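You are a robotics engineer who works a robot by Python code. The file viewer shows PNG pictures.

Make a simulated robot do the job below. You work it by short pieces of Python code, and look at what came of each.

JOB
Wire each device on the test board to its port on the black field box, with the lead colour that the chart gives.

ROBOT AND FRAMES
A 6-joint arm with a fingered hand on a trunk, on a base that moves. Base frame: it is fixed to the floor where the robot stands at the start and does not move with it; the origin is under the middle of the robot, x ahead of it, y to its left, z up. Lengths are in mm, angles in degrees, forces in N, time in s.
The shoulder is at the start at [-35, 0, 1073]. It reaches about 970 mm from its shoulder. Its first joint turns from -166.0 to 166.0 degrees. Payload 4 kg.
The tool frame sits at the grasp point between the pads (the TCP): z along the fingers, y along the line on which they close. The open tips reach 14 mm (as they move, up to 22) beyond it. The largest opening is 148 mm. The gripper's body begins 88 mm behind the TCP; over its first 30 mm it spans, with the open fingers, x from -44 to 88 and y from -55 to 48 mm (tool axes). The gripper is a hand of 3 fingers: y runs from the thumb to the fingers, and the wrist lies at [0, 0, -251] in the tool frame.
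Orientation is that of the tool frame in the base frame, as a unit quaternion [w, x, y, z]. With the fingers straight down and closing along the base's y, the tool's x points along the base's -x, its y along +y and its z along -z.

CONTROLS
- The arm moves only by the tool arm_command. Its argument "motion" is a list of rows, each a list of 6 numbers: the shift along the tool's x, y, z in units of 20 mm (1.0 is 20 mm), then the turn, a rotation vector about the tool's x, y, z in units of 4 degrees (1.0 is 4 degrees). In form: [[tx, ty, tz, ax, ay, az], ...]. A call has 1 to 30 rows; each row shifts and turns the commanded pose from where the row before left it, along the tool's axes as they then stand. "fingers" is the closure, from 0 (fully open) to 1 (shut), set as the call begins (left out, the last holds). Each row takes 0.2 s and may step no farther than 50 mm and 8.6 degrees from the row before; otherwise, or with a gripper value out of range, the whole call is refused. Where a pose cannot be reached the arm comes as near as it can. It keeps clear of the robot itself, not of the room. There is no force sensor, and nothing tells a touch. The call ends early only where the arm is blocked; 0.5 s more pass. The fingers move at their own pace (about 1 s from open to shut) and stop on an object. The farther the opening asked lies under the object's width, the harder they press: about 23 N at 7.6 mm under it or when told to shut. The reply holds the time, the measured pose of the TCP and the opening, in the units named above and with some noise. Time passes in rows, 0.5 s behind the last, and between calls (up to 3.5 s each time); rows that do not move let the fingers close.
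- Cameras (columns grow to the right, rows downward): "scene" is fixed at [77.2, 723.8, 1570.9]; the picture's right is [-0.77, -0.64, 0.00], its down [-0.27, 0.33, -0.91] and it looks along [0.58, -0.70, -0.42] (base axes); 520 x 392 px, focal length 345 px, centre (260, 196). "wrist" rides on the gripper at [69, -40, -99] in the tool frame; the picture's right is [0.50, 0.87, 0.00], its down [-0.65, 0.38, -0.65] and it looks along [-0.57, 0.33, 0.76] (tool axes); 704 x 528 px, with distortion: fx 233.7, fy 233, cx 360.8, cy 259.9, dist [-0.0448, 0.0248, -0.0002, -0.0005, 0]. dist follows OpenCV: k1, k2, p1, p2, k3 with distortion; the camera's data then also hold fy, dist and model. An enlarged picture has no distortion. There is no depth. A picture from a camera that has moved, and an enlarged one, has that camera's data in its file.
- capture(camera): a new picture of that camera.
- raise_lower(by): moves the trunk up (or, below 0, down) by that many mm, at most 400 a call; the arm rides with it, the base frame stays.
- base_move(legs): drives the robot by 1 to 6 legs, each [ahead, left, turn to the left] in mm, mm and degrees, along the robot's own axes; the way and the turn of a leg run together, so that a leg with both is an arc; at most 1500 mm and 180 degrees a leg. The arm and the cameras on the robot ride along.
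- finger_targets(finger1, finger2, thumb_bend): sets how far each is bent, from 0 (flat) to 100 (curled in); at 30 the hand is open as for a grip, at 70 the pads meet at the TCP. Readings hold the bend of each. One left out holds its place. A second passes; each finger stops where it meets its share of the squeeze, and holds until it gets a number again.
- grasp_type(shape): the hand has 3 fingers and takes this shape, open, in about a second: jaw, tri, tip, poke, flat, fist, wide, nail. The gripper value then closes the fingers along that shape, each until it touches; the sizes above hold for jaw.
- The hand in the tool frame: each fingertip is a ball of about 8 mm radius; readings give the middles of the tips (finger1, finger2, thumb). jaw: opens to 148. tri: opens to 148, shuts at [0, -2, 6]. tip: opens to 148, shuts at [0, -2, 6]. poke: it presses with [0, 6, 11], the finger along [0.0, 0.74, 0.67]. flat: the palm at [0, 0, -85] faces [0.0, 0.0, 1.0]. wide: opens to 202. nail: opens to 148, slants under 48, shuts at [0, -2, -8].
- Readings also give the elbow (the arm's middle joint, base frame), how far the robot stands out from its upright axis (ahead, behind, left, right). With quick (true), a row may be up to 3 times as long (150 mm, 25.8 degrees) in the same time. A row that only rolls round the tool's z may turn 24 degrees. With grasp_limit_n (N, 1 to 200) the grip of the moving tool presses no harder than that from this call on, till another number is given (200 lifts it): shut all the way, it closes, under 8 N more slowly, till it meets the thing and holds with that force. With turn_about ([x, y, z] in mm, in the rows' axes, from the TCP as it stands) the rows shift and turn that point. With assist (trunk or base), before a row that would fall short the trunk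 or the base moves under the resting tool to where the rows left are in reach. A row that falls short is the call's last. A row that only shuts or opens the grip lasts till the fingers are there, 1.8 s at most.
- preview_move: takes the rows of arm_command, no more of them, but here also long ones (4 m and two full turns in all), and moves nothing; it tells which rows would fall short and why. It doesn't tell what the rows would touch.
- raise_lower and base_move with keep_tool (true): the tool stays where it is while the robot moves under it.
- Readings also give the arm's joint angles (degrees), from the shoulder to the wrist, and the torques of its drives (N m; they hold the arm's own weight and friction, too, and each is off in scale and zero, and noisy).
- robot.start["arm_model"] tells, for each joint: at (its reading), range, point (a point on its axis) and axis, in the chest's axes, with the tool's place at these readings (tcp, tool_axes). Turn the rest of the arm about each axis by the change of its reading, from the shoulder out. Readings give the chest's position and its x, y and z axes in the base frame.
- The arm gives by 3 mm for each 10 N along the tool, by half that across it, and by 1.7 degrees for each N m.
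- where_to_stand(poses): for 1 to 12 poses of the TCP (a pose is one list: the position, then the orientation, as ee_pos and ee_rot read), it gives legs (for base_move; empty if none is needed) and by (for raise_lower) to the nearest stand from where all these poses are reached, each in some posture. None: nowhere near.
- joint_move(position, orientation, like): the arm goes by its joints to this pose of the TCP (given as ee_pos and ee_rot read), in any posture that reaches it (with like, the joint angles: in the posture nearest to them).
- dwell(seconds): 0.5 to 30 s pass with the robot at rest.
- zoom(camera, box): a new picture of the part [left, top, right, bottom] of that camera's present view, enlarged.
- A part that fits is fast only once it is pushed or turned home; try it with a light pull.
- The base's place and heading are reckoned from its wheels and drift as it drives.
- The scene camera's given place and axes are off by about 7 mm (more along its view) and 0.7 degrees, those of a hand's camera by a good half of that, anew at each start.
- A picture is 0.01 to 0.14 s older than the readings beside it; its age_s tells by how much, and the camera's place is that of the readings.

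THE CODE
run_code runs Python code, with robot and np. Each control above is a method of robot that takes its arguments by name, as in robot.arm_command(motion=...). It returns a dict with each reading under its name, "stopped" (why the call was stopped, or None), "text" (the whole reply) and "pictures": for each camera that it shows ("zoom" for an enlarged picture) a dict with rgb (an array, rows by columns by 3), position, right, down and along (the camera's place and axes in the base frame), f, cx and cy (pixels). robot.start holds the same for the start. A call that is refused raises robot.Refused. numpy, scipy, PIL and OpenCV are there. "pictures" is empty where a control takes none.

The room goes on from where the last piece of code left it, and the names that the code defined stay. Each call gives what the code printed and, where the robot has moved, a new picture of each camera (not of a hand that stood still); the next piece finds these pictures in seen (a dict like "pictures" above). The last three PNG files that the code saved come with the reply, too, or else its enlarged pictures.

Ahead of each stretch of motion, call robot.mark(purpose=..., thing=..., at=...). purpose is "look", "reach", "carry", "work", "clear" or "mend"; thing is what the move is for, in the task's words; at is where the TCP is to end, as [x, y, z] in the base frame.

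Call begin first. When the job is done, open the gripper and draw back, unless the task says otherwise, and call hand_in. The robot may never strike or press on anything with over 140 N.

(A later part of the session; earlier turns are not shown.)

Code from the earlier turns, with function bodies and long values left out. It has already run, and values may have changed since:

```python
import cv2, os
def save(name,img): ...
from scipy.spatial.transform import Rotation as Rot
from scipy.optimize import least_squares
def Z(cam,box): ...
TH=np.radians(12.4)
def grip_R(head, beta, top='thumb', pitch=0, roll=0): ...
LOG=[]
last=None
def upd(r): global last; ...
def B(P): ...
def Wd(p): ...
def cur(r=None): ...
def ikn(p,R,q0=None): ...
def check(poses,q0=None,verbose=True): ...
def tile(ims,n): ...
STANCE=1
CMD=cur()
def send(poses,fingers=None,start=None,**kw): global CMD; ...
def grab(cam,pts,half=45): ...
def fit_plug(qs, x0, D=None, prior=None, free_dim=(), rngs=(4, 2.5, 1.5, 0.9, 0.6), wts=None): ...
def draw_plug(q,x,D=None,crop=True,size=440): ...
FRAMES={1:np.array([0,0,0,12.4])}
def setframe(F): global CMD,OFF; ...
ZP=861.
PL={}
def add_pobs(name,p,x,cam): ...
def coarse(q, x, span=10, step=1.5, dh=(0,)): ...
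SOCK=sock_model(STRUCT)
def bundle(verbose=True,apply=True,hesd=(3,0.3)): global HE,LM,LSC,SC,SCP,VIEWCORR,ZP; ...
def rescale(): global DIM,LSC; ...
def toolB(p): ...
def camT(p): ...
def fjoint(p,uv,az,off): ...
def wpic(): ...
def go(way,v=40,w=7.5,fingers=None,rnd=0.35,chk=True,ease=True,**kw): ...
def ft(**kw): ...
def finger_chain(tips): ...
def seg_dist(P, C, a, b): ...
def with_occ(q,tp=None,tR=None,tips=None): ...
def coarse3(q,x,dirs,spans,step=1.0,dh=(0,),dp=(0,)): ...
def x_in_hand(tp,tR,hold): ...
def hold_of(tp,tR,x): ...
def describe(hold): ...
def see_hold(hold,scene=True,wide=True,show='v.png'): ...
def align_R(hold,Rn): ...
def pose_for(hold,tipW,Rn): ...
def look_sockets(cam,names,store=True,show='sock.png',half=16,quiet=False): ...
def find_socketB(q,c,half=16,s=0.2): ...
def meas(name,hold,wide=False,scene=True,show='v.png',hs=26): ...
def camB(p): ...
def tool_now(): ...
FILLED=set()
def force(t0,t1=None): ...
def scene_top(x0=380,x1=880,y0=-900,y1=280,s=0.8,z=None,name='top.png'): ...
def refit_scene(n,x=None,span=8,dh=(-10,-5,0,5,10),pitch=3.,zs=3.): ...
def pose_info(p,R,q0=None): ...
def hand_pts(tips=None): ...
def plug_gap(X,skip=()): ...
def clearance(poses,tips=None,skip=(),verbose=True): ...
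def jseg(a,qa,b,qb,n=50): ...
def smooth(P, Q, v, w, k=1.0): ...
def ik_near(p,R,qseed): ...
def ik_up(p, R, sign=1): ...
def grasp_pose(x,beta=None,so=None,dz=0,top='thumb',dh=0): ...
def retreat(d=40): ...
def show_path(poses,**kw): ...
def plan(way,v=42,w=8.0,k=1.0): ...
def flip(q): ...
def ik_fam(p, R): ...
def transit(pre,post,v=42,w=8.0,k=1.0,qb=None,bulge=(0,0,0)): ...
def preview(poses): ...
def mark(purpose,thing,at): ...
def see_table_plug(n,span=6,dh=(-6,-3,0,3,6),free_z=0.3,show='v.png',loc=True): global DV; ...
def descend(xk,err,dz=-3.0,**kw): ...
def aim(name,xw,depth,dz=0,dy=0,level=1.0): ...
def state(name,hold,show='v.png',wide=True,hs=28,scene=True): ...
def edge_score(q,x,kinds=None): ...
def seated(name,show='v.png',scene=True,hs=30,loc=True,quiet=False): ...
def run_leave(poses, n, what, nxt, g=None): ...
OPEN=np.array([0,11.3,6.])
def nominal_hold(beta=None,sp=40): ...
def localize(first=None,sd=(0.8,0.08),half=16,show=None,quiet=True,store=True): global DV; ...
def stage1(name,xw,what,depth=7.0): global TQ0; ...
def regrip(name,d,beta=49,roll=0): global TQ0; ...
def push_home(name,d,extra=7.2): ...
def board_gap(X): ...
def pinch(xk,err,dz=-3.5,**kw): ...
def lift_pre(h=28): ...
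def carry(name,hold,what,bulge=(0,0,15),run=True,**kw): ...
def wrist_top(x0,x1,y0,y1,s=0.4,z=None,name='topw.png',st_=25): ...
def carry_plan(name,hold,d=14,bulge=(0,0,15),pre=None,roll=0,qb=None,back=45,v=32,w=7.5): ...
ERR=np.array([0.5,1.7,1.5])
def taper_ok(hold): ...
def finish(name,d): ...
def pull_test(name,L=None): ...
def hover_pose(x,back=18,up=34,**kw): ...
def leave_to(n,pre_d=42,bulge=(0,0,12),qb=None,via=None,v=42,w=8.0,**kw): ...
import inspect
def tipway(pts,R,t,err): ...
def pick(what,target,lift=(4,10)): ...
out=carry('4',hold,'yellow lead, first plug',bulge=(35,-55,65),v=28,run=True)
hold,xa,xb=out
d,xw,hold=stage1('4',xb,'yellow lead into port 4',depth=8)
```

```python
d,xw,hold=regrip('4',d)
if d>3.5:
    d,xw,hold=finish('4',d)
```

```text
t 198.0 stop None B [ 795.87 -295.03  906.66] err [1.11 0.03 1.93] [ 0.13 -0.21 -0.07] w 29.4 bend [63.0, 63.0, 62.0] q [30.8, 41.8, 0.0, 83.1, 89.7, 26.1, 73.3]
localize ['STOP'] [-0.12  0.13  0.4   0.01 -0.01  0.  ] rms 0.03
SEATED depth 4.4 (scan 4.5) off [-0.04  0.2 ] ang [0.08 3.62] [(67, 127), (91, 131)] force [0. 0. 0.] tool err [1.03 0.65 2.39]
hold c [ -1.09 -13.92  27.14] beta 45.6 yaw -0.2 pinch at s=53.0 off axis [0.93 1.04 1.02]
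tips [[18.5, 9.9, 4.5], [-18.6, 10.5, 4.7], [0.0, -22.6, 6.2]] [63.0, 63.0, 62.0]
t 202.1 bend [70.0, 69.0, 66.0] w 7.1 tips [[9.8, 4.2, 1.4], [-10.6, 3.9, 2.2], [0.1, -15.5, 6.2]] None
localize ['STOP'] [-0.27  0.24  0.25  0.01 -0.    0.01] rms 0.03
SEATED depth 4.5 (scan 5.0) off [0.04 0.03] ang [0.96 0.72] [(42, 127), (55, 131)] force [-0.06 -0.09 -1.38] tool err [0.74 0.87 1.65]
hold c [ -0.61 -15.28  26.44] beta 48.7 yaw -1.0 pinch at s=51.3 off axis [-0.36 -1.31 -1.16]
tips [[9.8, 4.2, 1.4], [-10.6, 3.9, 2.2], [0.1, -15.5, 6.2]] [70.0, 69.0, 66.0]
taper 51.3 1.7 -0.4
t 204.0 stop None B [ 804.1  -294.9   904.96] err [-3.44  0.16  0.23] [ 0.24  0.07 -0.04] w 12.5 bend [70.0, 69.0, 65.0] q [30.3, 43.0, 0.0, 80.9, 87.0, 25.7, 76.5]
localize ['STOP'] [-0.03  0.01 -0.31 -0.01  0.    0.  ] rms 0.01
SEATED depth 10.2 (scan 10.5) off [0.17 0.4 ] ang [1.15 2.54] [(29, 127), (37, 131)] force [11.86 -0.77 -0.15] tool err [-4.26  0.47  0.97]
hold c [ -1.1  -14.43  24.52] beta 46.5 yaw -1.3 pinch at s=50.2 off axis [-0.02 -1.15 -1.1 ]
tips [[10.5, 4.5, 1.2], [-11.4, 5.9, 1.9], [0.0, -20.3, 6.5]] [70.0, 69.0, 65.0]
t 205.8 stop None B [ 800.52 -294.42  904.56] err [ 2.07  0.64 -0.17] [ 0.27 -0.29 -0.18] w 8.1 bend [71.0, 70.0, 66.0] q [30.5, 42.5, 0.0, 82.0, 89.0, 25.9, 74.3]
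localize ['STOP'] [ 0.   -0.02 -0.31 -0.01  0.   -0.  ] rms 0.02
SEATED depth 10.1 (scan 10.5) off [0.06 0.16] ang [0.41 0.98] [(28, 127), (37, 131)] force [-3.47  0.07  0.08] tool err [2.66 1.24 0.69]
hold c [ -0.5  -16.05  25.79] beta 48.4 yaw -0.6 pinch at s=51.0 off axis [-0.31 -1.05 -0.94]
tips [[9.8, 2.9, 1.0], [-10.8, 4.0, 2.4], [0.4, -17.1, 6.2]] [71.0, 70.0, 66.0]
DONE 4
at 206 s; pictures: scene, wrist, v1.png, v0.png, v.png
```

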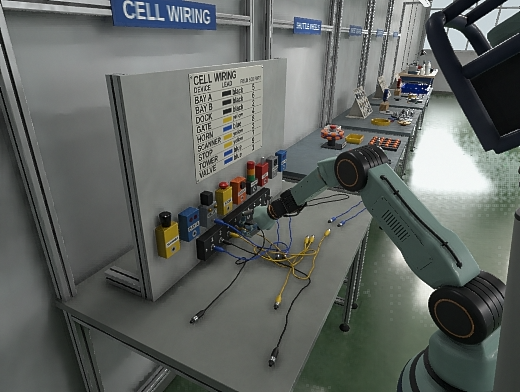

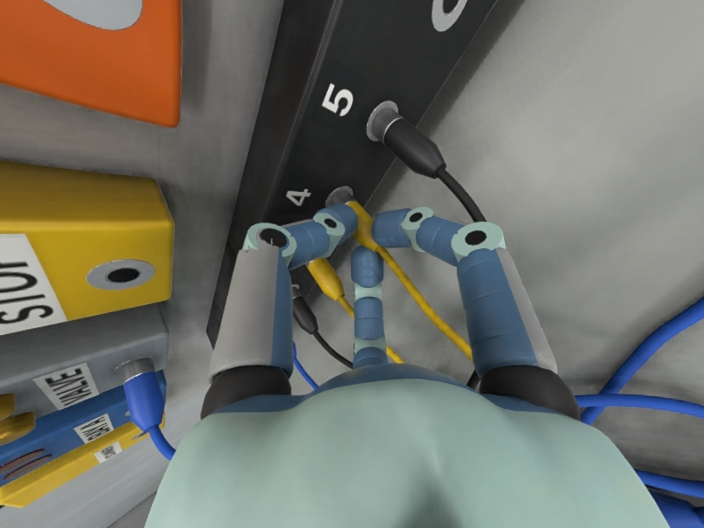

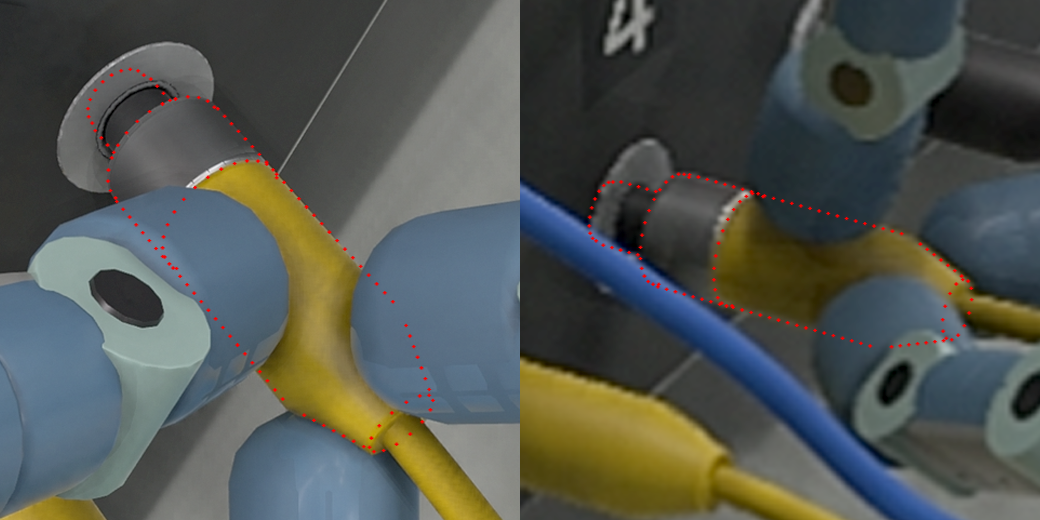

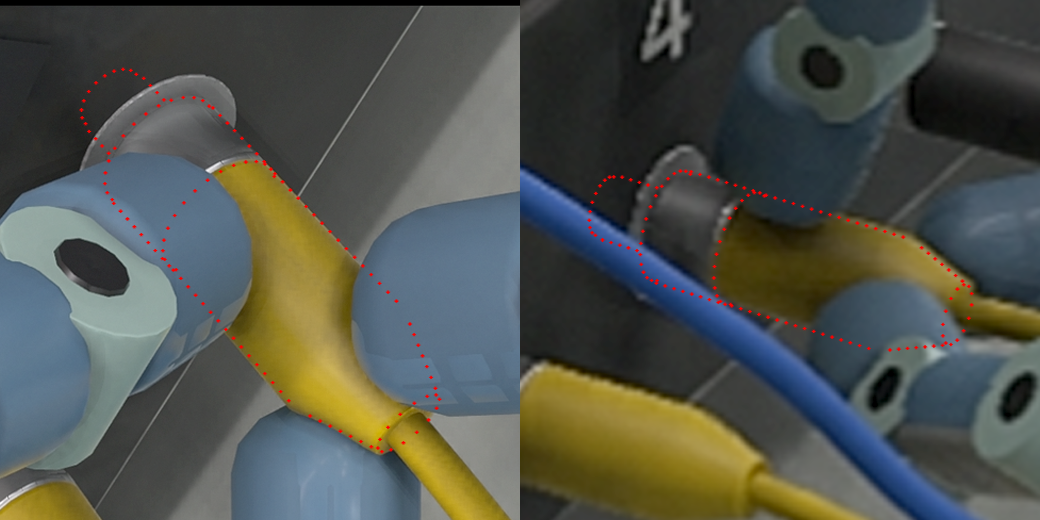

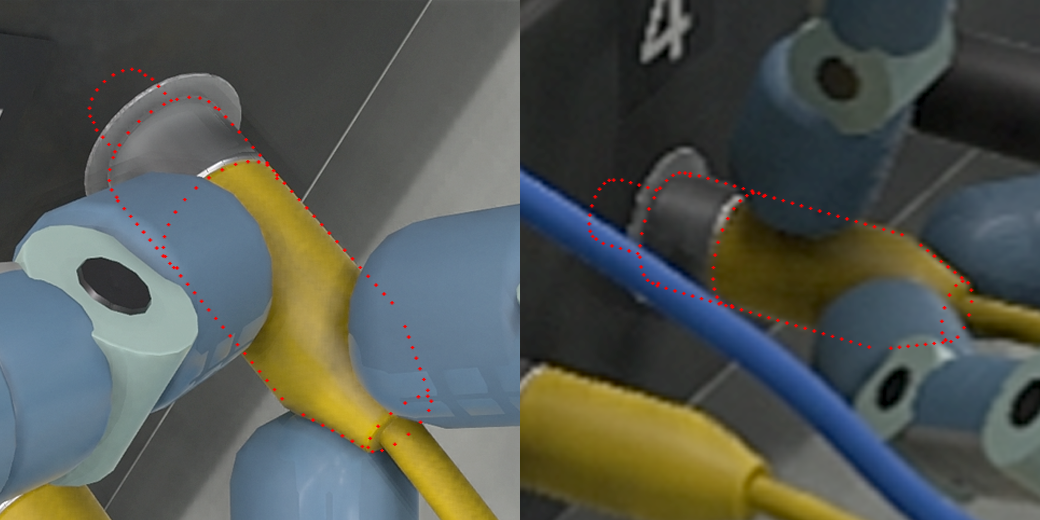

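```python
qs,im=scene_top(380,880,-900,260,s=0.75)
p=Z('scene',[245,222,342,295]);save('b.png',cv2.resize(p['rgb'],None,fx=2.4,fy=2.4,interpolation=cv2.INTER_CUBIC))
```

```text
at 206 s; pictures: top.png, b.png
```

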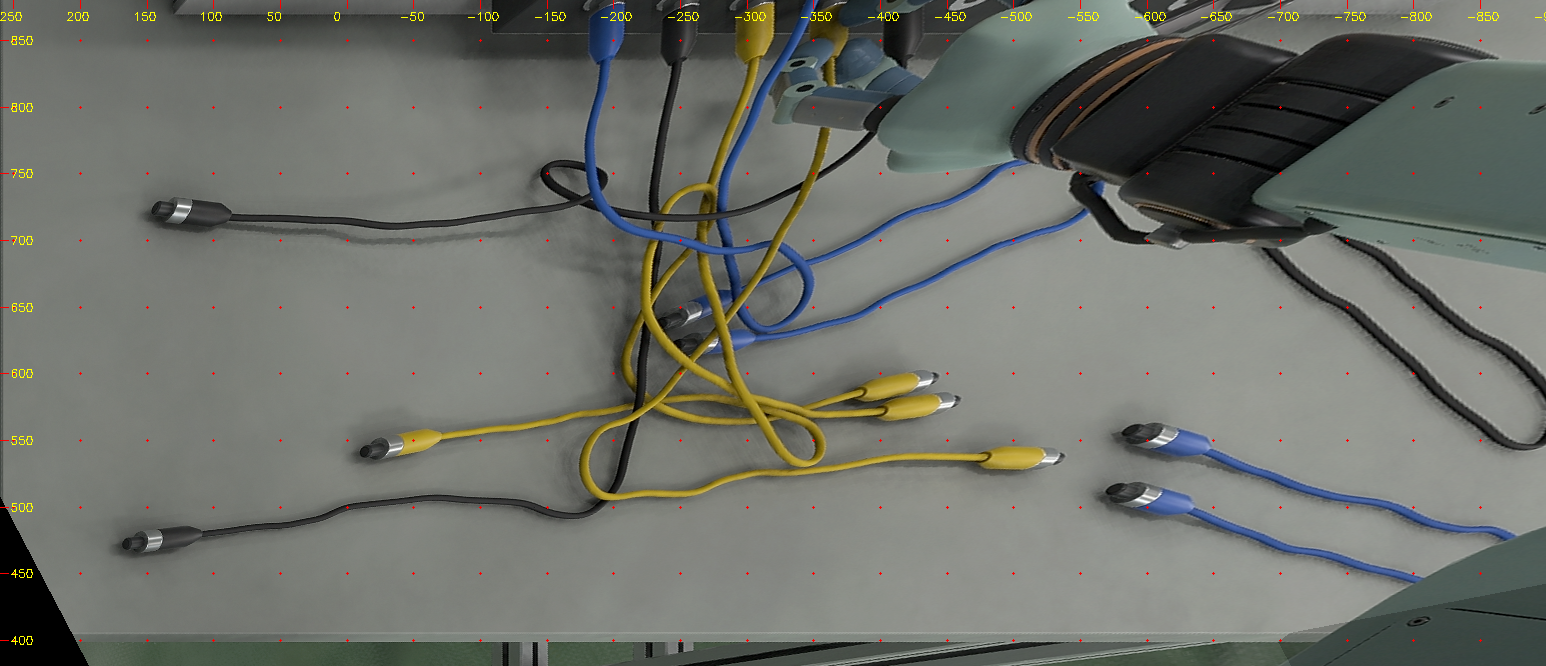

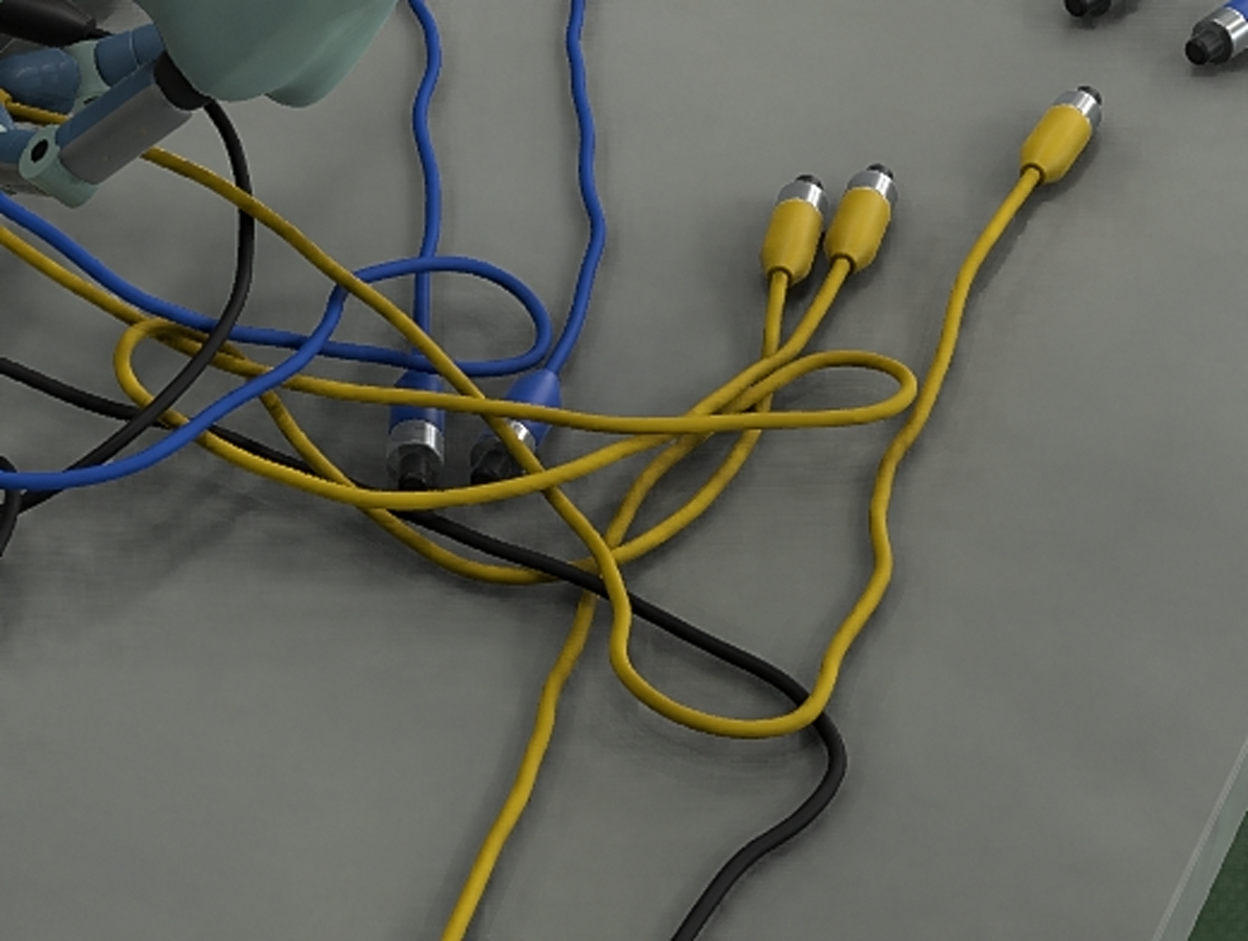

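```python
print({k:v for k,v in last.items() if k not in('pictures','text')})
print(FRAMES,STANCE)
ims=[refit_scene('B3a',x=[551,-607,ZP,74,0]),refit_scene('B3b',x=[507,-594,ZP,74,0]),refit_scene('Y2a'),refit_scene('Y2b'),refit_scene('Y3a')]
PL['K3a']=np.array([781,-668,ZP,51,0.]);PL['K3b']=np.array([745,-640,ZP,51,0.])
tg={}
for n in('K3a','K3b','B3a','B3b','Y2a','Y3a','K1a','K2b','Y1a'): tg[n]=grasp_pose(PL[n])
tg['drag0']=(np.array([643,-375,865.]),grip_R(107,35));tg['drag1']=(np.array([680,-520,865.]),grip_R(107,35));tg['B2pick']=grasp_pose([655,-430,ZP,107,0])
for n in SOCK:
    if n in FILLED: continue
    for b in(42,49):
        R=grip_R(0,b);tg[n+'/%d'%b]=(SOCK[n]+[-36,0,0]-R@OPEN,R)
for dy in(-360,-400,-440):
    print('--- stance',5+dy)
    for n,(p,R) in tg.items():
        q,ok=ik_fam(p-[0,dy,0],R);print(n.ljust(11),ok,q[[0,1,3,4,5,6]].round(0))
```

```text
{'stopped': None, 't': 205.8, 'ee_pos': [846.5, -121.9, 908.4], 'ee_rot': [-0.326, 0.707, -0.571, 0.26], 'width': 8.1, 'shape': 'fingers', 'bend': [71.0, 70.0, 66.0], 'fingertips': [[9.8, 2.9, 1.0], [-10.8, 4.0, 2.4], [0.4, -17.1, 6.2]], 'joint angles': [30.5, 42.5, 0.0, 82.0, 89.0, 25.9, 74.3], 'joint torques': [2.44, -22.3, -0.65, -5.52, 0.1, 0.13, -0.04], 'elbow': [403.7, -60.1, 1280.0], "joints allow a turn about the tool's z of": [100.0, -240.0], 'trunk travel left (down, up)': [-225.0, 92.0], 'robot x, y, heading': [131.5, 27.2, 12.1], 'stands out': [694.0, 302.0, 353.0, 392.0], 'chest position': [69.0, 13.8, 1077.8], 'chest axes': [[0.963, 0.2101, -0.1687], [-0.2131, 0.977, -0.0001], [0.1648, 0.036, 0.9857]]}
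{1: array([ 1.33, -7.06,  3.84, 12.45])} 1
B3a [ 552.56 -607.48  855.17   74.21    0.01] [(121, 143)]
B3b [ 508.27 -595.17  855.17   74.06    0.02] [(117, 143)]
Y2a [ 592.47 -417.66  855.17  -78.13    0.02] [(98, 117)]
Y2b [ 576.35 -433.71  855.17  -82.16    0.02] [(98, 117)]
Y3a [ 536.51 -511.05  855.17  -91.31    0.01] [(99, 119)]
--- stance -355
K3a         False [40. 78. 13. 50. 85. 83.]
K3b         True [40. 60. 52. 54. 72. 67.]
B3a         True [48. 46. 82. 44. 79. 35.]
B3b         True [50. 42. 92. 43. 76. 29.]
Y2a         True [-16.  31. 111. 117. -54. 144.]
Y3a         True [ -5.  28. 117. 118. -53. 147.]
K1a         True [-26.  55.  59.  50.  43.  88.]
K2b         True [-38.  35. 104.  77.  32.  52.]
Y1a         True [-16.  33. 106.  63.  48.  45.]
drag0       True [15. 43. 79. 33. 73. 41.]
drag1       True [26. 59. 46. 29. 92. 40.]
B2pick      True [23. 55. 59. 35. 90. 39.]
SCANNER/42  True [-39.  49.  46. 139. -48.  57.]
SCANNER/49  True [-40.  46.  57. 124. -41.  71.]
BAY A/42    True [-31.  37.  69. 136. -36.  59.]
BAY A/49    True [-32.  35.  76. 117. -31.  78.]
STOP/42     True [-12.  24.  89. 148. -18.  38.]
STOP/49     True [-13.  23.  95. 108. -11.  78.]
DOCK/42     True [  -1.   23.   91.   -3.   14. -176.]
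DOCK/49     True [ -1.  21.  98. 155.  -2.  25.]
6/42        True [  5.  32.  95.  66.   4. 111.]
6/49        True [  5.  32. 100. 159.  11.  18.]
TOWER/42    True [ 10.  24.  89.  28.  17. 147.]
TOWER/49    True [ 10.  23.  96.  71.   9. 103.]
7/42        True [ 10.  33.  93.  72.   8. 102.]
7/49        True [ 10.  32.  99. 136.  13.  38.]
GATE/42     True [ 20.  28.  83.  41.  25. 128.]
GATE/49     True [ 21.  26.  90.  70.  19. 100.]
8/42        True [ 15.  34.  90.  70.  13. 101.]
8/49        True [ 16.  34.  96. 119.  16.  52.]
HORN/42     True [ 30.  35.  71.  44.  34. 122.]
HORN/49     True [ 30.  33.  79.  65.  29. 101.]
9/42        True [ 20.  37.  86.  67.  18. 101.]
9/49        True [ 21.  36.  92. 105.  19.  63.]
BAY B/42    True [ 37.  46.  52.  42.  45. 122.]
BAY B/49    True [ 38.  43.  61.  57.  39. 107.]
--- stance -395
K3a         True [37. 65. 40. 53. 74. 74.]
K3b         True [37. 54. 62. 56. 67. 64.]
B3a         True [45. 43. 90. 46. 75. 33.]
B3b         True [47. 39. 99. 46. 72. 28.]
Y2a         True [-20.  32. 109. 120. -58. 144.]
Y3a         True [-10.  28. 116. 121. -55. 149.]
K1a         True [-29.  59.  51.  47.  44.  95.]
K2b         True [-42.  38.  98.  74.  31.  59.]
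Y1a         True [-20.  34. 103.  63.  46.  48.]
drag0       True [11. 42. 81. 34. 70. 43.]
drag1       True [23. 55. 54. 30. 87. 41.]
B2pick      True [20. 52. 65. 37. 87. 39.]
SCANNER/42  True [-41.  58.  29. 141. -56.  52.]
SCANNER/49  True [-43.  52.  45. 128. -47.  67.]
BAY A/42    True [-34.  41.  61. 137. -40.  59.]
BAY A/49    True [-36.  39.  69. 119. -35.  76.]
STOP/42     True [-16.  26.  86. 143. -21.  46.]
STOP/49     True [-17.  25.  93. 108. -15.  80.]
DOCK/42     True [ -6.  23.  91. 163. -15.  20.]
DOCK/49     True [ -6.  22.  97. 115.  -5.  68.]
6/42        True [  0.  32.  95.  10.   1. 169.]
6/49        True [  0.  31. 101. 179.  11.   1.]
TOWER/42    True [  6.  23.  91.  17.  15. 160.]
TOWER/49    True [  6.  22.  97.  65.   6. 112.]
7/42        True [  6.  32.  94.  69.   5. 108.]
7/49        True [  6.  32. 100. 153.  12.  23.]
GATE/42     True [ 16.  26.  86.  38.  21. 134.]
GATE/49     True [ 17.  25.  93.  72.  15. 100.]
8/42        True [ 11.  33.  93.  71.   9. 102.]
8/49        True [ 12.  33.  98. 132.  14.  41.]
HORN/42     True [ 26.  32.  77.  44.  30. 123.]
HORN/49     True [ 27.  30.  84.  67.  25. 100.]
9/42        True [ 17.  35.  90.  69.  14. 101.]
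9/49        True [ 17.  34.  95. 115.  16.  55.]
BAY B/42    True [ 34.  41.  61.  43.  40. 121.]
BAY B/49    True [ 35.  39.  69.  60.  35. 104.]
--- stance -435
K3a         True [34. 58. 53. 55. 68. 70.]
K3b         True [34. 50. 70. 58. 63. 62.]
B3a         True [42. 39. 96. 48. 71. 32.]
B3b         True [ 44.  35. 106.  48.  68.  27.]
Y2a         True [-25.  34. 105. 124. -61. 144.]
Y3a         True [-15.  29. 114. 125. -58. 150.]
K1a         True [-32.  64.  40.  42.  46. 103.]
K2b         True [-45.  42.  92.  69.  30.  66.]
Y1a         True [-24.  36. 100.  64.  44.  52.]
drag0       True [ 8. 41. 83. 36. 68. 45.]
drag1       True [20. 52. 60. 31. 83. 42.]
B2pick      True [16. 50. 69. 38. 83. 41.]
SCANNER/42  False [-44.  59.  28. 142. -57.  54.]
SCANNER/49  True [-45.  64.  21. 133. -56.  58.]
BAY A/42    True [-37.  46.  52. 138. -45.  58.]
BAY A/49    True [-38.  43.  61. 122. -39.  73.]
STOP/42     True [-20.  28.  83. 139. -24.  51.]
STOP/49     True [-21.  26.  90. 110. -19.  80.]
DOCK/42     True [-10.  24.  90. 153. -17.  33.]
DOCK/49     True [-10.  23.  96. 109.  -9.  76.]
6/42        True [ -4.  32.  95. 116.  -4.  66.]
6/49        True [ -4.  32. 100.  19. -11. 164.]
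TOWER/42    True [  1.  23.  91.   4.  14. 175.]
TOWER/49    True [  1.  21.  98.  29.   2. 151.]
7/42        True [  1.  32.  95.  42.   2. 137.]
7/49        True [  2.  31. 101. 172.  11.   7.]
GATE/42     True [ 12.  25.  89.  32.  18. 142.]
GATE/49     True [ 13.  23.  95.  72.  11. 102.]
8/42        True [  7.  32.  94.  70.   6. 105.]
8/49        True [  7.  32. 100. 148.  12.  28.]
HORN/42     True [ 22.  29.  81.  42.  26. 126.]
HORN/49     True [ 23.  28.  88.  69.  21. 100.]
9/42        True [ 13.  34.  92.  71.  10. 101.]
9/49        True [ 13.  33.  98. 128.  14.  45.]
BAY B/42    True [ 31.  37.  68.  44.  36. 121.]
BAY B/49    True [ 32.  35.  76.  63.  31. 102.]
at 206 s; pictures: 1443_zoom.png, 1445_zoom.png, 1447_zoom.png
```

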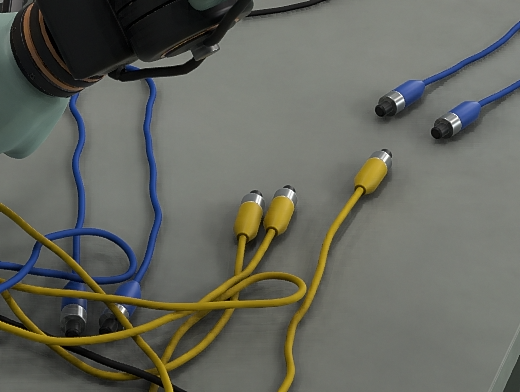

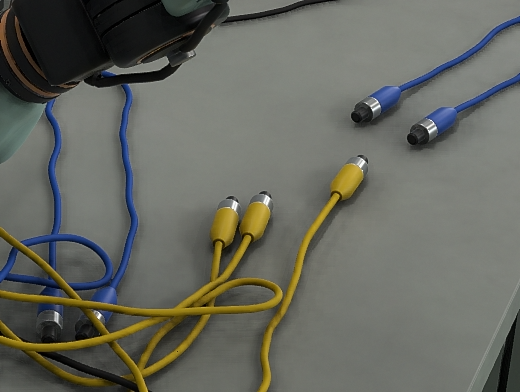

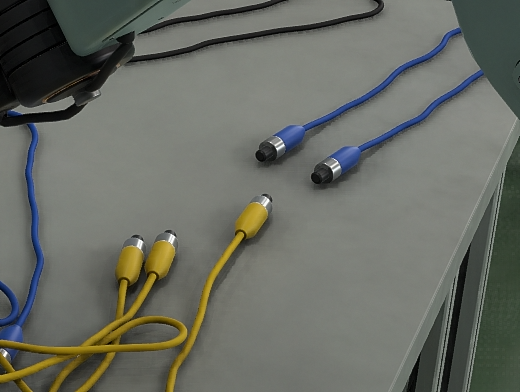

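```python
tg['drag0']=(np.array([710,-520,865.]),grip_R(113,35));tg['drag1']=(np.array([595,-745,865.]),grip_R(75,35));tg['B2pick']=grasp_pose([655,-380,ZP,95,0])
for dy in(-625,-665,-705):
    print('--- stance',5+dy)
    for n,(p,R) in tg.items():
        if n[:4] in('SCAN','BAY ') and n[:5]!='BAY B' or n in('K1a','K2b','Y1a'): continue
        q,ok=ik_fam(p-[0,dy,0],R);print(n.ljust(11),ok,q[[0,1,3,4,5,6]].round(0))
print([ (l['t'],l.get('stands out'),l.get('robot x, y, heading')) for l in LOG[:8]])
print(robot.start.get('stands out'))
```

```text
--- stance -620
K3a         True [19. 44. 82. 65. 50. 63.]
K3b         True [18. 39. 93. 71. 46. 56.]
B3a         True [ 23.  28. 118.  64.  55.  30.]
B3b         True [ 24.  25. 127.  67.  53.  24.]
Y2a         True [-41.  46.  81. 135. -78. 143.]
Y3a         True [-35.  38.  97. 139. -73. 152.]
drag0       True [ 3. 52. 58. 32. 79. 52.]
drag1       True [30. 35. 98. 46. 59. 43.]
B2pick      True [-5. 41. 87. 54. 57. 53.]
STOP/42     True [-36.  44.  56. 137. -43.  58.]
STOP/49     True [-37.  41.  65. 121. -37.  74.]
DOCK/42     True [-28.  34.  74. 136. -32.  58.]
DOCK/49     True [-29.  32.  81. 114. -27.  79.]
6/42        True [-23.  38.  84. 115. -20.  78.]
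6/49        True [-24.  37.  90.  80. -20. 113.]
TOWER/42    True [-19.  27.  85. 140. -23.  50.]
TOWER/49    True [-20.  26.  91. 109. -18.  80.]
7/42        True [-18.  35.  89. 111. -15.  79.]
7/49        True [-19.  35.  94.  68. -17. 123.]
GATE/42     True [ -8.  24.  90. 156. -16.  28.]
GATE/49     True [ -9.  22.  97. 110.  -8.  74.]
8/42        True [-13.  33.  92. 109. -10.  79.]
8/49        True [-13.  33.  98.  52. -14. 135.]
HORN/42     True [  3.  23.  91.   9.  14. 169.]
HORN/49     True [  3.  21.  98.  51.   3. 127.]
9/42        True [ -7.  32.  94. 110.  -6.  75.]
9/49        True [ -8.  32. 100.  32. -12. 152.]
BAY B/42    True [ 14.  25.  88.  34.  19. 139.]
BAY B/49    True [ 14.  24.  94.  72.  13. 101.]
--- stance -660
K3a         True [16. 42. 85. 68. 46. 63.]
K3b         True [14. 37. 96. 74. 43. 56.]
B3a         True [ 18.  27. 121.  68.  52.  30.]
B3b         True [ 19.  23. 130.  72.  50.  23.]
Y2a         True [-44.  50.  73. 137. -82. 142.]
Y3a         True [-38.  41.  91. 141. -77. 152.]
drag0       True [-1. 52. 58. 33. 77. 55.]
drag1       True [ 26.  32. 103.  49.  56.  43.]
B2pick      True [-9. 41. 86. 55. 55. 56.]
STOP/42     True [-39.  50.  45. 139. -49.  56.]
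STOP/49     True [-40.  46.  55. 124. -42.  71.]
DOCK/42     True [-32.  37.  68. 136. -36.  59.]
DOCK/49     True [-33.  35.  75. 117. -31.  78.]
6/42        True [-27.  40.  80. 118. -23.  77.]
6/49        True [-27.  40.  85.  88. -23. 107.]
TOWER/42    True [-23.  29.  81. 137. -27.  54.]
TOWER/49    True [-24.  28.  88. 111. -21.  80.]
7/42        True [-22.  37.  85. 114. -19.  78.]
7/49        True [-23.  37.  91.  78. -20. 115.]
GATE/42     True [-13.  25.  88. 148. -19.  39.]
GATE/49     True [-13.  23.  95. 108. -12.  78.]
8/42        True [-17.  35.  90. 111. -14.  79.]
8/49        True [-17.  34.  95.  65. -16. 125.]
HORN/42     True [  -2.   23.   91.   -5.   14. -174.]
HORN/49     True [ -2.  21.  98. 145.  -2.  36.]
9/42        True [-11.  33.  93. 109.  -9.  78.]
9/49        True [-12.  33.  98.  48. -14. 139.]
BAY B/42    True [  9.  24.  90.  27.  17. 148.]
BAY B/49    True [ 10.  22.  96.  71.   9. 104.]
--- stance -700
K3a         True [12. 41. 88. 70. 43. 63.]
K3b         True [10. 36. 98. 77. 40. 56.]
B3a         True [ 13.  26. 123.  72.  49.  30.]
B3b         True [ 13.  22. 132.  77.  48.  23.]
Y2a         True [-46.  55.  63. 139. -87. 140.]
Y3a         True [-41.  44.  85. 143. -81. 152.]
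drag0       True [-4. 53. 58. 33. 76. 58.]
drag1       True [ 22.  30. 106.  51.  53.  44.]
B2pick      True [-13.  42.  84.  56.  53.  59.]
STOP/42     True [-42.  60.  25. 142. -58.  51.]
STOP/49     True [-43.  53.  43. 128. -47.  66.]
DOCK/42     True [-35.  41.  60. 137. -41.  59.]
DOCK/49     True [-36.  39.  69. 120. -35.  76.]
6/42        True [-30.  43.  74. 121. -27.  75.]
6/49        True [-31.  42.  80.  95. -26. 101.]
TOWER/42    True [-27.  32.  76. 136. -30.  57.]
TOWER/49    True [-27.  30.  83. 113. -25.  80.]
7/42        True [-25.  40.  81. 117. -22.  77.]
7/49        True [-26.  39.  87.  86. -22. 109.]
GATE/42     True [-17.  26.  86. 142. -22.  47.]
GATE/49     True [-18.  25.  93. 109. -16.  80.]
8/42        True [-21.  37.  86. 113. -17.  79.]
8/49        True [-21.  36.  92.  75. -19. 117.]
HORN/42     True [ -6.  23.  91. 162. -15.  21.]
HORN/49     True [ -6.  22.  97. 114.  -6.  69.]
9/42        True [-16.  34.  90. 110. -13.  79.]
9/49        True [-16.  34.  96.  61. -16. 128.]
BAY B/42    True [  5.  23.  91.  16.  15. 162.]
BAY B/49    True [  5.  22.  97.  64.   5. 114.]
[(1.8, [303.0, 303.0, 353.0, 357.0], [131.1, 27.1, 12.1]), (5.1, [459.0, 302.0, 353.0, 342.0], [131.4, 27.1, 12.1]), (7.8, [499.0, 302.0, 353.0, 260.0], [131.4, 27.1, 12.1]), (9.3, [487.0, 302.0, 353.0, 260.0], [131.4, 27.1, 12.1]), (10.0, [488.0, 302.0, 353.0, 260.0], [131.4, 27.1, 12.1]), (11.2, [488.0, 302.0, 353.0, 260.0], [131.4, 27.1, 12.1]), (12.6, [490.0, 302.0, 353.0, 260.0], [131.4, 27.1, 12.1]), (15.9, [674.0, 302.0, 353.0, 289.0], [131.4, 27.2, 12.1])]
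[303.0, 302.0, 353.0, 357.0]
at 206 s; pictures: none, as the robot has not moved
```

```python
pe=np.array([650,-300,1000.]);Re=grip_R(60,38)
poses=[CMD]+transit([retreat(45)],[(pe,Re)],bulge=(0,0,8))
show_path(poses,skip=('4',))
ok,Qs=check(poses,verbose=False)
# joints while the base slides under the resting tool
q=Qs[-1]
for dy in np.linspace(0,-665,8):
    q,o=ikn(pe-[0,dy,0],Re,q);print(round(dy),o,q.round(0))
print(np.degrees(TH),last['robot x, y, heading'])
```

```text
ik ok True n 11 end [45. 42.  0. 61. 44. 84. 64.] min [30. 35.  0. 61. 44. 26. 64.] max [45. 42.  0. 89. 89. 84. 74.] maxstep 7.6
clearance {'board': (14.7, 'tip', 0), 'table': (41.1, 'tip', 0), 'plugs': (10.1, 'j3', 0)}
[[ 798. -295.  905.   31.   42.   83.   89.   26.   74.]
 [ 756. -295.  946.   35.   35.   89.   85.   33.   72.]
 [ 724. -297.  968.   40.   35.   86.   73.   47.   70.]
 [ 696. -298.  983.   43.   37.   79.   62.   61.   68.]
 [ 669. -299.  994.   45.   40.   69.   51.   74.   66.]
 [ 650. -300. 1000.   45.   42.   61.   44.   84.   64.]]
0 True [45. 42.  0. 61. 44. 84. 64.]
-95 True [38. 31.  0. 81. 46. 73. 63.]
-190 True [29. 23.  0. 93. 49. 64. 65.]
-285 True [ 19.  18.   0. 102.  52.  56.  69.]
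-380 True [  7.  15.   0. 106.  53.  47.  75.]
-475 True [ -5.  14.   0. 107.  53.  38.  84.]
-570 True [-17.  17.   0. 103.  49.  31.  97.]
-665 True [-27.  22.   0.  96.  39.  26. 115.]
12.454933658877945 [131.5, 27.2, 12.1]
at 206 s; pictures: none, as the robot has not moved
```

```python
mark('clear','yellow lead',pe)
r=send(poses,fingers=0.86)
if not r['stopped']:
    mark('reach','blue lead, buried pair',pe)
    r=upd(robot.base_move(legs=[[2,-665,0]],keep_tool=True));print(r['text'])
    print(cur(),CMD)
```

```text
t 208.4 stop None B [ 650.35 -299.66  999.86] err [ 0.35  0.34 -0.14] [ 0.03 -0.33  0.04] w 21.3 bend [65.0, 64.0, 64.0] q [44.4, 42.2, 0.0, 61.5, 43.9, 83.5, 64.3]
t: 222.0
ee_pos: [696.1, -145.5, 1003.7]
ee_rot: [-0.323, 0.934, -0.145, 0.052]
width: 21.3
shape: jaw
bend: [65.0, 64.0, 64.0]
fingertips: [[15.5, 9.5, 5.8], [-15.9, 8.7, 6.2], [0.5, -18.8, 6.2]]
joint angles: [-27.2, 22.0, 0.0, 95.6, 38.6, 26.3, 114.6]
joint torques: [-1.52, -18.95, -0.45, -7.0, 0.2, -0.28, 0.05]
elbow: [423.7, -493.8, 1378.2]
trunk travel left (down, up): [-225.0, 92.0]
robot x, y, heading: [272.8, -606.4, 12.5]
stands out: [582.0, 302.0, 392.0, 260.0]
chest position: [207.0, -622.4, 1078.6]
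chest axes: [[0.9635, 0.2081, -0.1686], [-0.2112, 0.9775, 0.0], [0.1648, 0.0356, 0.9857]]
(array([ 648.57, -285.03,  999.86]), array([[ 0.86, -0.39,  0.31],
       [-0.5 , -0.68,  0.53],
       [ 0.  , -0.62, -0.79]])) (array([ 650., -300., 1000.]), array([[ 0.87, -0.39,  0.31],
       [-0.5 , -0.68,  0.53],
       [-0.  , -0.62, -0.79]]))
at 222 s; pictures: scene, wrist
```

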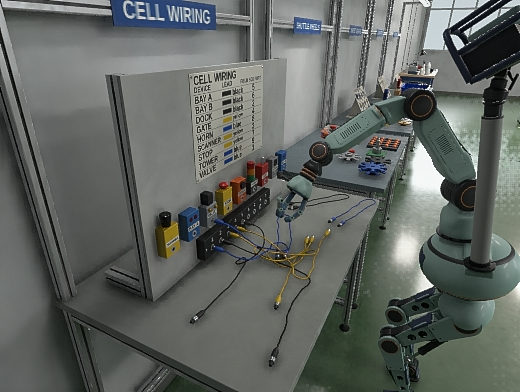

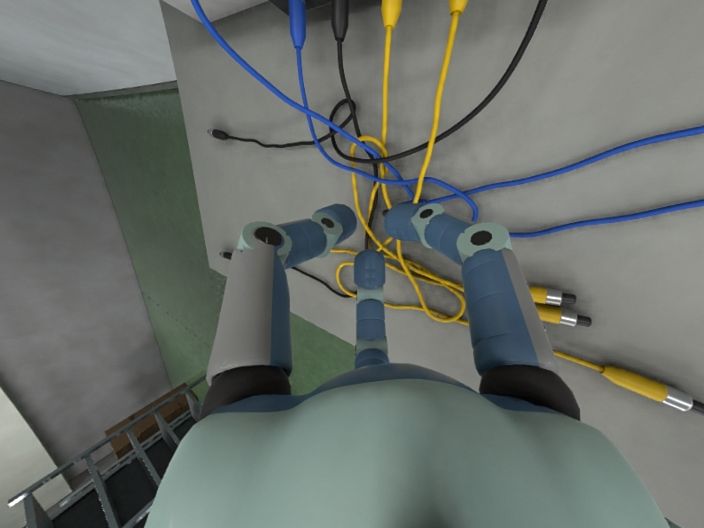

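```python
STANCE=2;FRAMES[2]=np.array(FRAMES[1]).copy();CMD=cur();DV=None
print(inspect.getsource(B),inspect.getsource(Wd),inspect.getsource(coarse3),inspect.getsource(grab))
ims=[];pairs=[]
tp,tR=tool_now()
for n in('Y2a','Y2b','Y3a','K1a'):
    ims.append(refit_scene(n,span=3));x=PL[n].copy()
    try:
        q=with_occ(camB(grab('wrist',[x[:3]+[0,8,0]],half=55)[0]),tp,tR)
        x2=coarse3(q,x+[0,8,0,0,0],((1,0,0),(0,1,0)),(7,14),step=1.0,dh=(-3,0,3))
        xx,_,ql=fit_plug([q],x2,prior=lambda x:[x[4]*3,(x[2]-ZP)*3],rngs=(2,1.5,1,0.7));print('   wrist',xx,ql,xx-x)
        ims.append(draw_plug(q,xx,size=280));pairs.append((n,x,xx))
    except Exception as e: print(n,e)
save('v.png',tile(ims,4))
```

```text
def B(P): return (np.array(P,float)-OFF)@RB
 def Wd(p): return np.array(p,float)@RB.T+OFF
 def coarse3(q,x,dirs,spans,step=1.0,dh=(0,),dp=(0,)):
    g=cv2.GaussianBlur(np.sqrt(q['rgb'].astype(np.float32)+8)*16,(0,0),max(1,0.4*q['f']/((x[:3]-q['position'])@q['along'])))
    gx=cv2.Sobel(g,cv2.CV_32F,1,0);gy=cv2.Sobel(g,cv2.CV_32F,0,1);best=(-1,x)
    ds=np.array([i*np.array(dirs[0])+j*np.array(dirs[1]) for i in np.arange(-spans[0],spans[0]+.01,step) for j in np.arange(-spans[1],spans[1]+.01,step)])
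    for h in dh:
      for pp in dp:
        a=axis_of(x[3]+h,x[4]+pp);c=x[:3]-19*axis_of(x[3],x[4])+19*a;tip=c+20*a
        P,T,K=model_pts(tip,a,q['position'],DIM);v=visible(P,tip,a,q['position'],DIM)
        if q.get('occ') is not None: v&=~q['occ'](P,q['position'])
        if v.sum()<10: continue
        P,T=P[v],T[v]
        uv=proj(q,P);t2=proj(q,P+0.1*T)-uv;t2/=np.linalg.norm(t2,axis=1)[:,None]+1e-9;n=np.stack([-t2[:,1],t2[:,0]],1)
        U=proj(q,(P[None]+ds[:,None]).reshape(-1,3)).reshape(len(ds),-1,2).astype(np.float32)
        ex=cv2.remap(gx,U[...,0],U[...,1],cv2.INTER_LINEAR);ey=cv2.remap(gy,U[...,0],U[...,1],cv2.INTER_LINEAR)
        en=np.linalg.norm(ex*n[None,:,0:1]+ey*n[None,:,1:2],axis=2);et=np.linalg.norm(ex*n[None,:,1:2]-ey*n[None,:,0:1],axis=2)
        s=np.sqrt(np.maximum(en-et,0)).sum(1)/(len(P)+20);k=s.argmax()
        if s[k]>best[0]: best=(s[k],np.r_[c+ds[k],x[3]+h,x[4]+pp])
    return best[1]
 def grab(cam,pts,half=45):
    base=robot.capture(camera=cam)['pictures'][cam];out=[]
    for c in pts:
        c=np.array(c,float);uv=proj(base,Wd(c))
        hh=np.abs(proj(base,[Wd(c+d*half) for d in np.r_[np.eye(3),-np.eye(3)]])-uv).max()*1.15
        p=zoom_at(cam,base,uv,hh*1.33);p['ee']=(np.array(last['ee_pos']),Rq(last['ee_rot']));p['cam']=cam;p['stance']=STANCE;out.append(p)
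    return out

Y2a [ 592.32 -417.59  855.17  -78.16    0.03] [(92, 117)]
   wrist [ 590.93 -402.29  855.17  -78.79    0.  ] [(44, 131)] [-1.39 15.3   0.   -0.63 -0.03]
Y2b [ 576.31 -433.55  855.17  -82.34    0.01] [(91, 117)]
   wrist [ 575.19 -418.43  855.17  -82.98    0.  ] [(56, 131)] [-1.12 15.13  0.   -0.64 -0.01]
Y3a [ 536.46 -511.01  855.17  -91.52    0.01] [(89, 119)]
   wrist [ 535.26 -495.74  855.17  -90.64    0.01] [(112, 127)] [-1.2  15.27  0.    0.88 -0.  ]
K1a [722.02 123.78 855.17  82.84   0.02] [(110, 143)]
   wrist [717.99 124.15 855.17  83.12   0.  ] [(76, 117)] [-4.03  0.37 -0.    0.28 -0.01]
at 222 s; pictures: v.png
```

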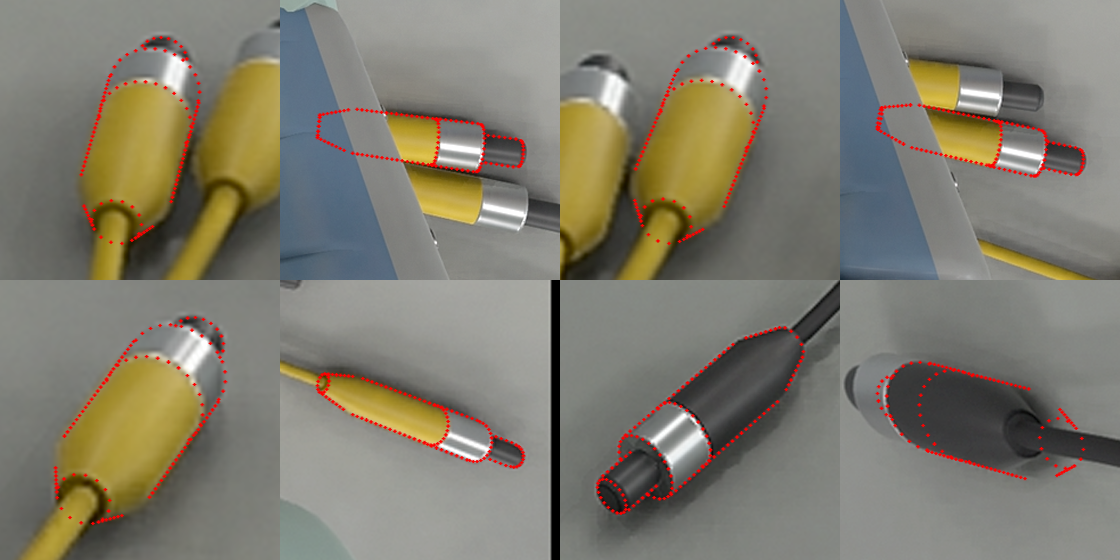

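```python
pairs=pairs[:3];ims=[]
for n in('K1a',):
    x=PL[n].copy()
    q=with_occ(camB(grab('wrist',[x[:3]+[-4,15,0]],half=45)[0]),tp,tR)
    x2=coarse3(q,x+[-4,15,0,0,0],((1,0,0),(0,1,0)),(4,4),step=0.8,dh=(-2,0,2))
    xx,_,ql=fit_plug([q],x2,prior=lambda x:[x[4]*3,(x[2]-ZP)*3],rngs=(2,1.5,1,0.7));print('   wrist',xx,ql,xx-x)
    ims.append(draw_plug(q,xx,size=400));pairs.append((n,x,xx))
save('v.png',tile(ims,1))
Xt=np.array([p[1][:3] for p in pairs]);Xm=Wd(np.array([p[2][:3] for p in pairs]))
def res(F): return ((Rot.from_euler('z',F[2],degrees=True).apply(Xt)+[F[0],F[1],0]-Xm)[:,:2]*np.array([[1,1],[1,1],[1,1],[1,0.2]])).ravel()
f=least_squares(res,FRAMES[2][[0,1,3]]);print(f.x,f.fun)
FRAMES[2][[0,1,3]]=f.x;setframe(FRAMES[2]);print(CMD[0],B(last['chest position']))
qs,im=scene_top(380,880,-1000,-150,s=0.55)
```

```text
wrist [719.4  135.57 855.16  82.79   0.01] [(94, 117)] [-2.62 11.78 -0.01 -0.05 -0.01]
[-3.49  6.85 12.51] [ 0.12 -0.07 -0.17  0.03  0.03 -0.11  0.01  0.73]
[ 649.97 -300.29  999.86] [  69.17 -659.91 1074.76]
at 222 s; pictures: v.png, top.png
```

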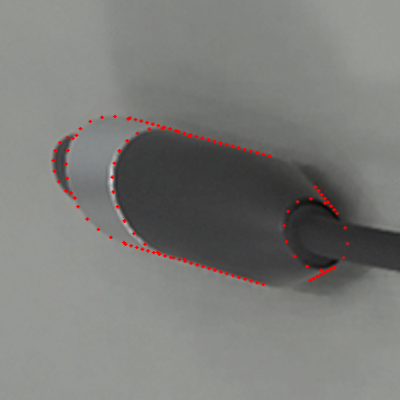

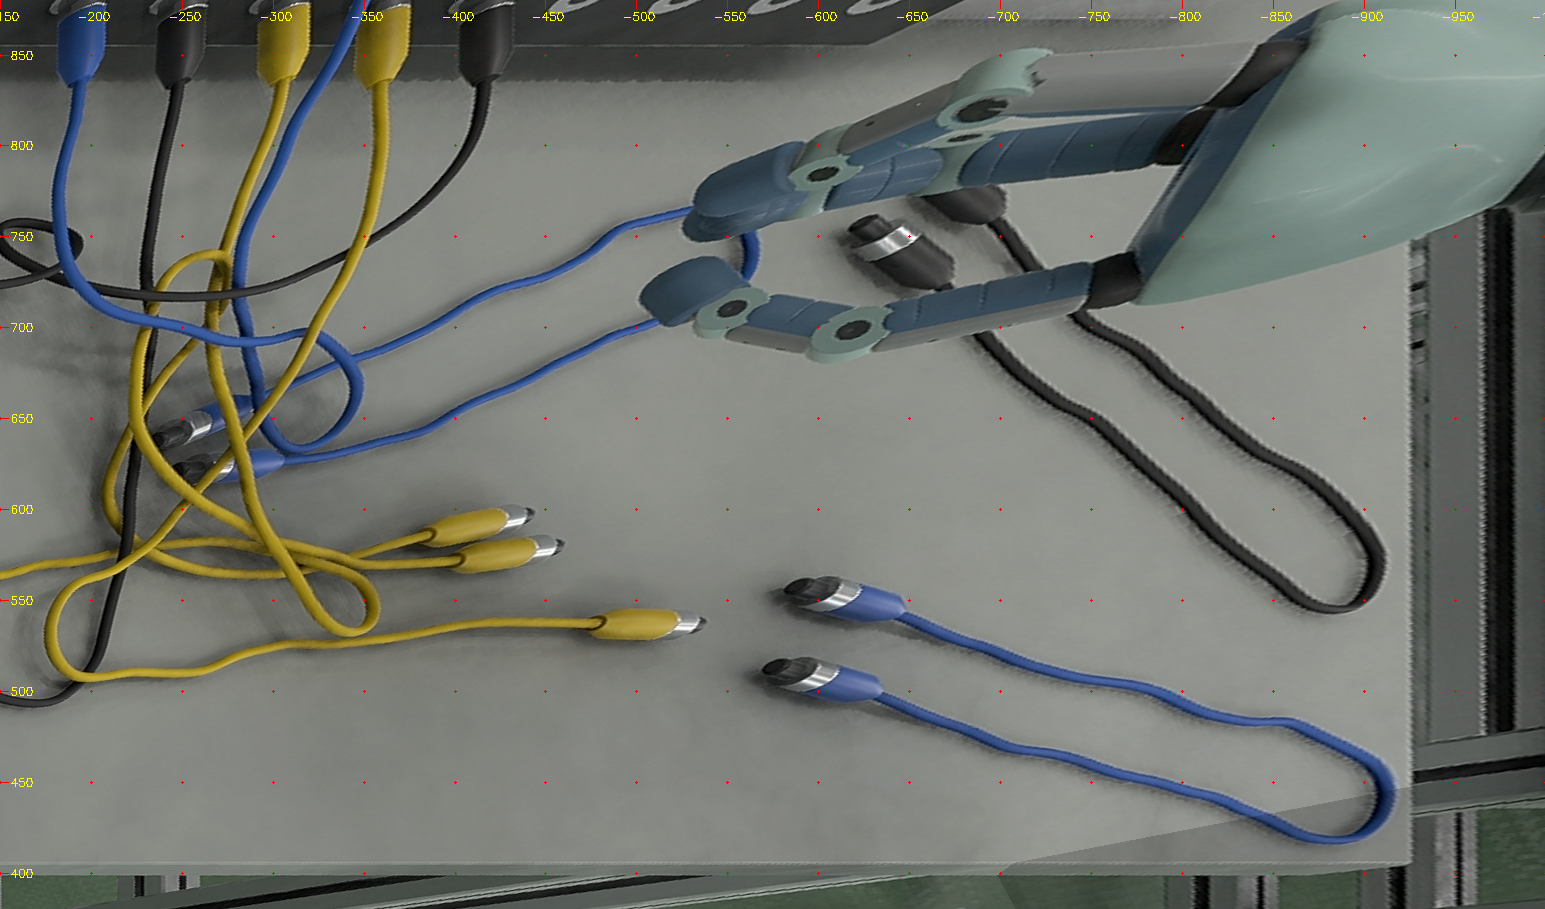

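```python
qs,im=wrist_top(540,840,-700,-200,s=0.4,z=ZP-5.5)
print([ (l['t'],l['fingertips'],l['ee_pos'][2],l['joint torques']) for l in LOG if 118<l.get('t',0)<130])
```

```text
[(119.8, [[17.7, 9.6, 6.5], [-17.5, 10.1, 6.9], [-0.3, -20.5, 6.2]], 893.5, [-0.27, -19.38, -0.6, -5.78, -0.17, 0.13, -0.05]), (121.7, [[12.5, 7.6, 6.0], [-14.6, 6.6, 6.0], [-0.6, -14.2, 5.6]], 868.9, [0.13, -20.88, -0.44, -5.3, -0.24, 0.29, 0.03]), (122.8, [[6.6, 2.5, 7.7], [-6.9, 2.6, 7.6], [0.2, -6.3, 6.9]], 867.4, [0.89, -17.33, -0.48, -4.6, -0.1, 0.0, 0.01]), (124.1, [[5.6, 0.4, 6.3], [-5.9, 1.0, 7.1], [0.1, -3.0, 7.0]], 865.4, [-1.05, -17.74, -0.58, -2.98, 0.22, 0.09, -0.04]), (126.4, [[5.6, 0.4, 6.3], [-5.9, 1.0, 7.1], [0.1, -3.0, 7.0]], 866.1, [0.45, -13.59, -0.47, -1.26, 0.16, 0.65, -0.09]), (128.1, [[20.6, 11.9, 6.0], [-20.5, 12.6, 6.0], [0.0, -24.2, 6.4]], 893.6, [0.39, -17.24, -0.48, -4.53, -0.16, -0.77, 0.03]), (129.6, [[19.9, 10.0, 5.3], [-20.0, 9.9, 4.9], [0.0, -24.2, 6.4]], 868.9, [0.49, -15.5, -0.56, -3.33, -0.03, -0.05, 0.01])]
at 222 s; pictures: topw.png
```

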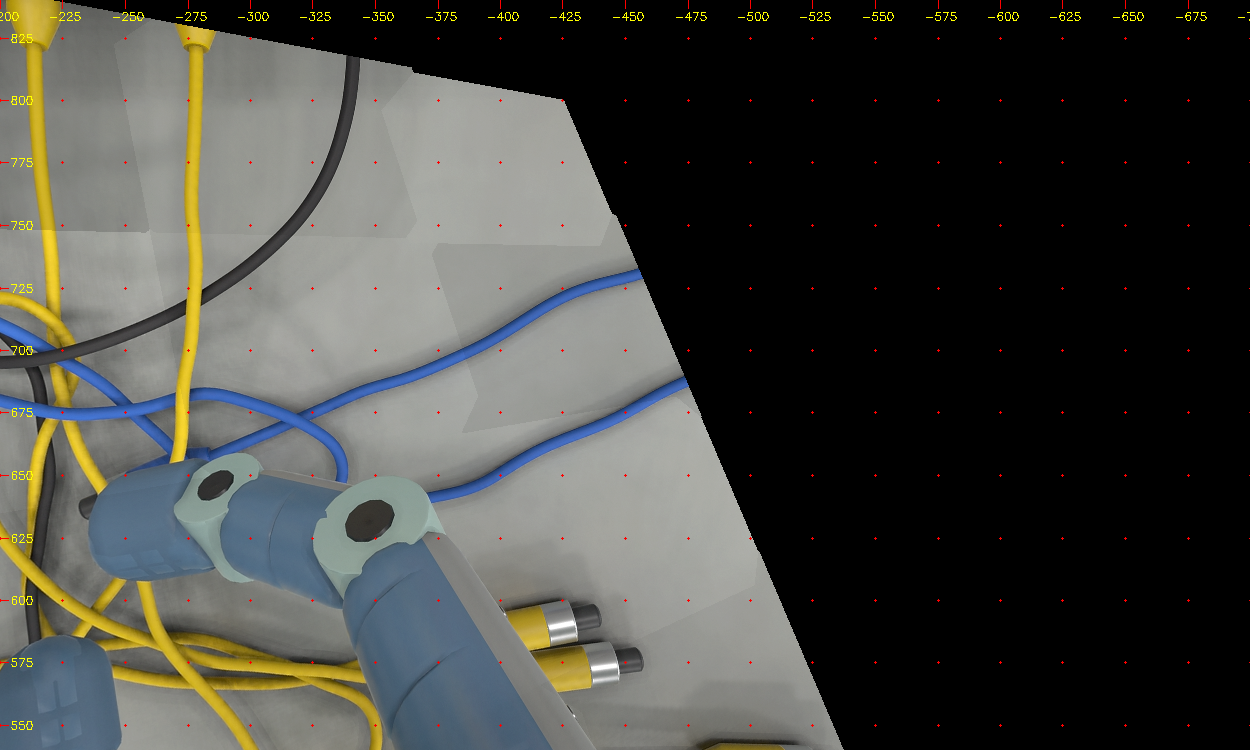

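```python
G=np.array([705.,-515.,ZP]);Rd=grip_R(110,35);TC=np.array([0,0.7,6.7])
ph=G-Rd@TC+[0,0,30]-ERR
poses=transit([],[(ph+[0,0,18],Rd),(ph,Rd)],bulge=(0,0,10))
show_path(poses)
ok,Qs=check(poses,verbose=False)
if ok and np.abs(np.diff(Qs,axis=0)).max()<25:
    mark('reach','blue lead, cord',G)
    r=send(poses,fingers=0.86)
    qs,im=wrist_top(640,800,-620,-420,s=0.2,z=ZP-5.5)
    tp,tR=tool_now();print(tp-CMD[0],[(tp+tR@np.array(t)).round(1) for t in r['fingertips']],r['joint torques'])
```

```text
ik ok True n 8 end [-1. 48.  0. 62. 34. 76. 57.] min [-27.  22.   0.  62.  34.  26.  57.] max [ -1.  48.   0.  96.  39.  76. 115.] maxstep 8.9
clearance {'board': (24.7, 'wrist', 7), 'table': (20.2, 'tip', 7), 'plugs': (116.5, 'tip', 2)}
[[ 654. -317.  995.  -25.   23.   94.   38.   30.  110.]
 [ 671. -384.  974.  -16.   27.   88.   37.   46.   93.]
 [ 688. -450.  945.   -8.   35.   77.   35.   61.   76.]
 [ 704. -513.  907.   -1.   46.   64.   34.   75.   60.]]
t 224.8 stop None B [ 706.69 -518.77  891.86] err [1.07 1.   2.3 ] [-0.06  0.13  0.3 ] w 21.3 bend [65.0, 64.0, 64.0] q [-0.9, 48.6, 0.0, 61.1, 33.5, 76.5, 57.7]
[-1.06  1.51  1.  ] [array([ 720.6, -517.1,  880.3]), array([ 690.8, -527.1,  880.5]), array([ 698.5, -500.3,  896.3])] [0.19, -25.16, -0.53, -6.58, 0.55, 0.32, -0.01]
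at 225 s; pictures: scene, wrist, topw.png
```

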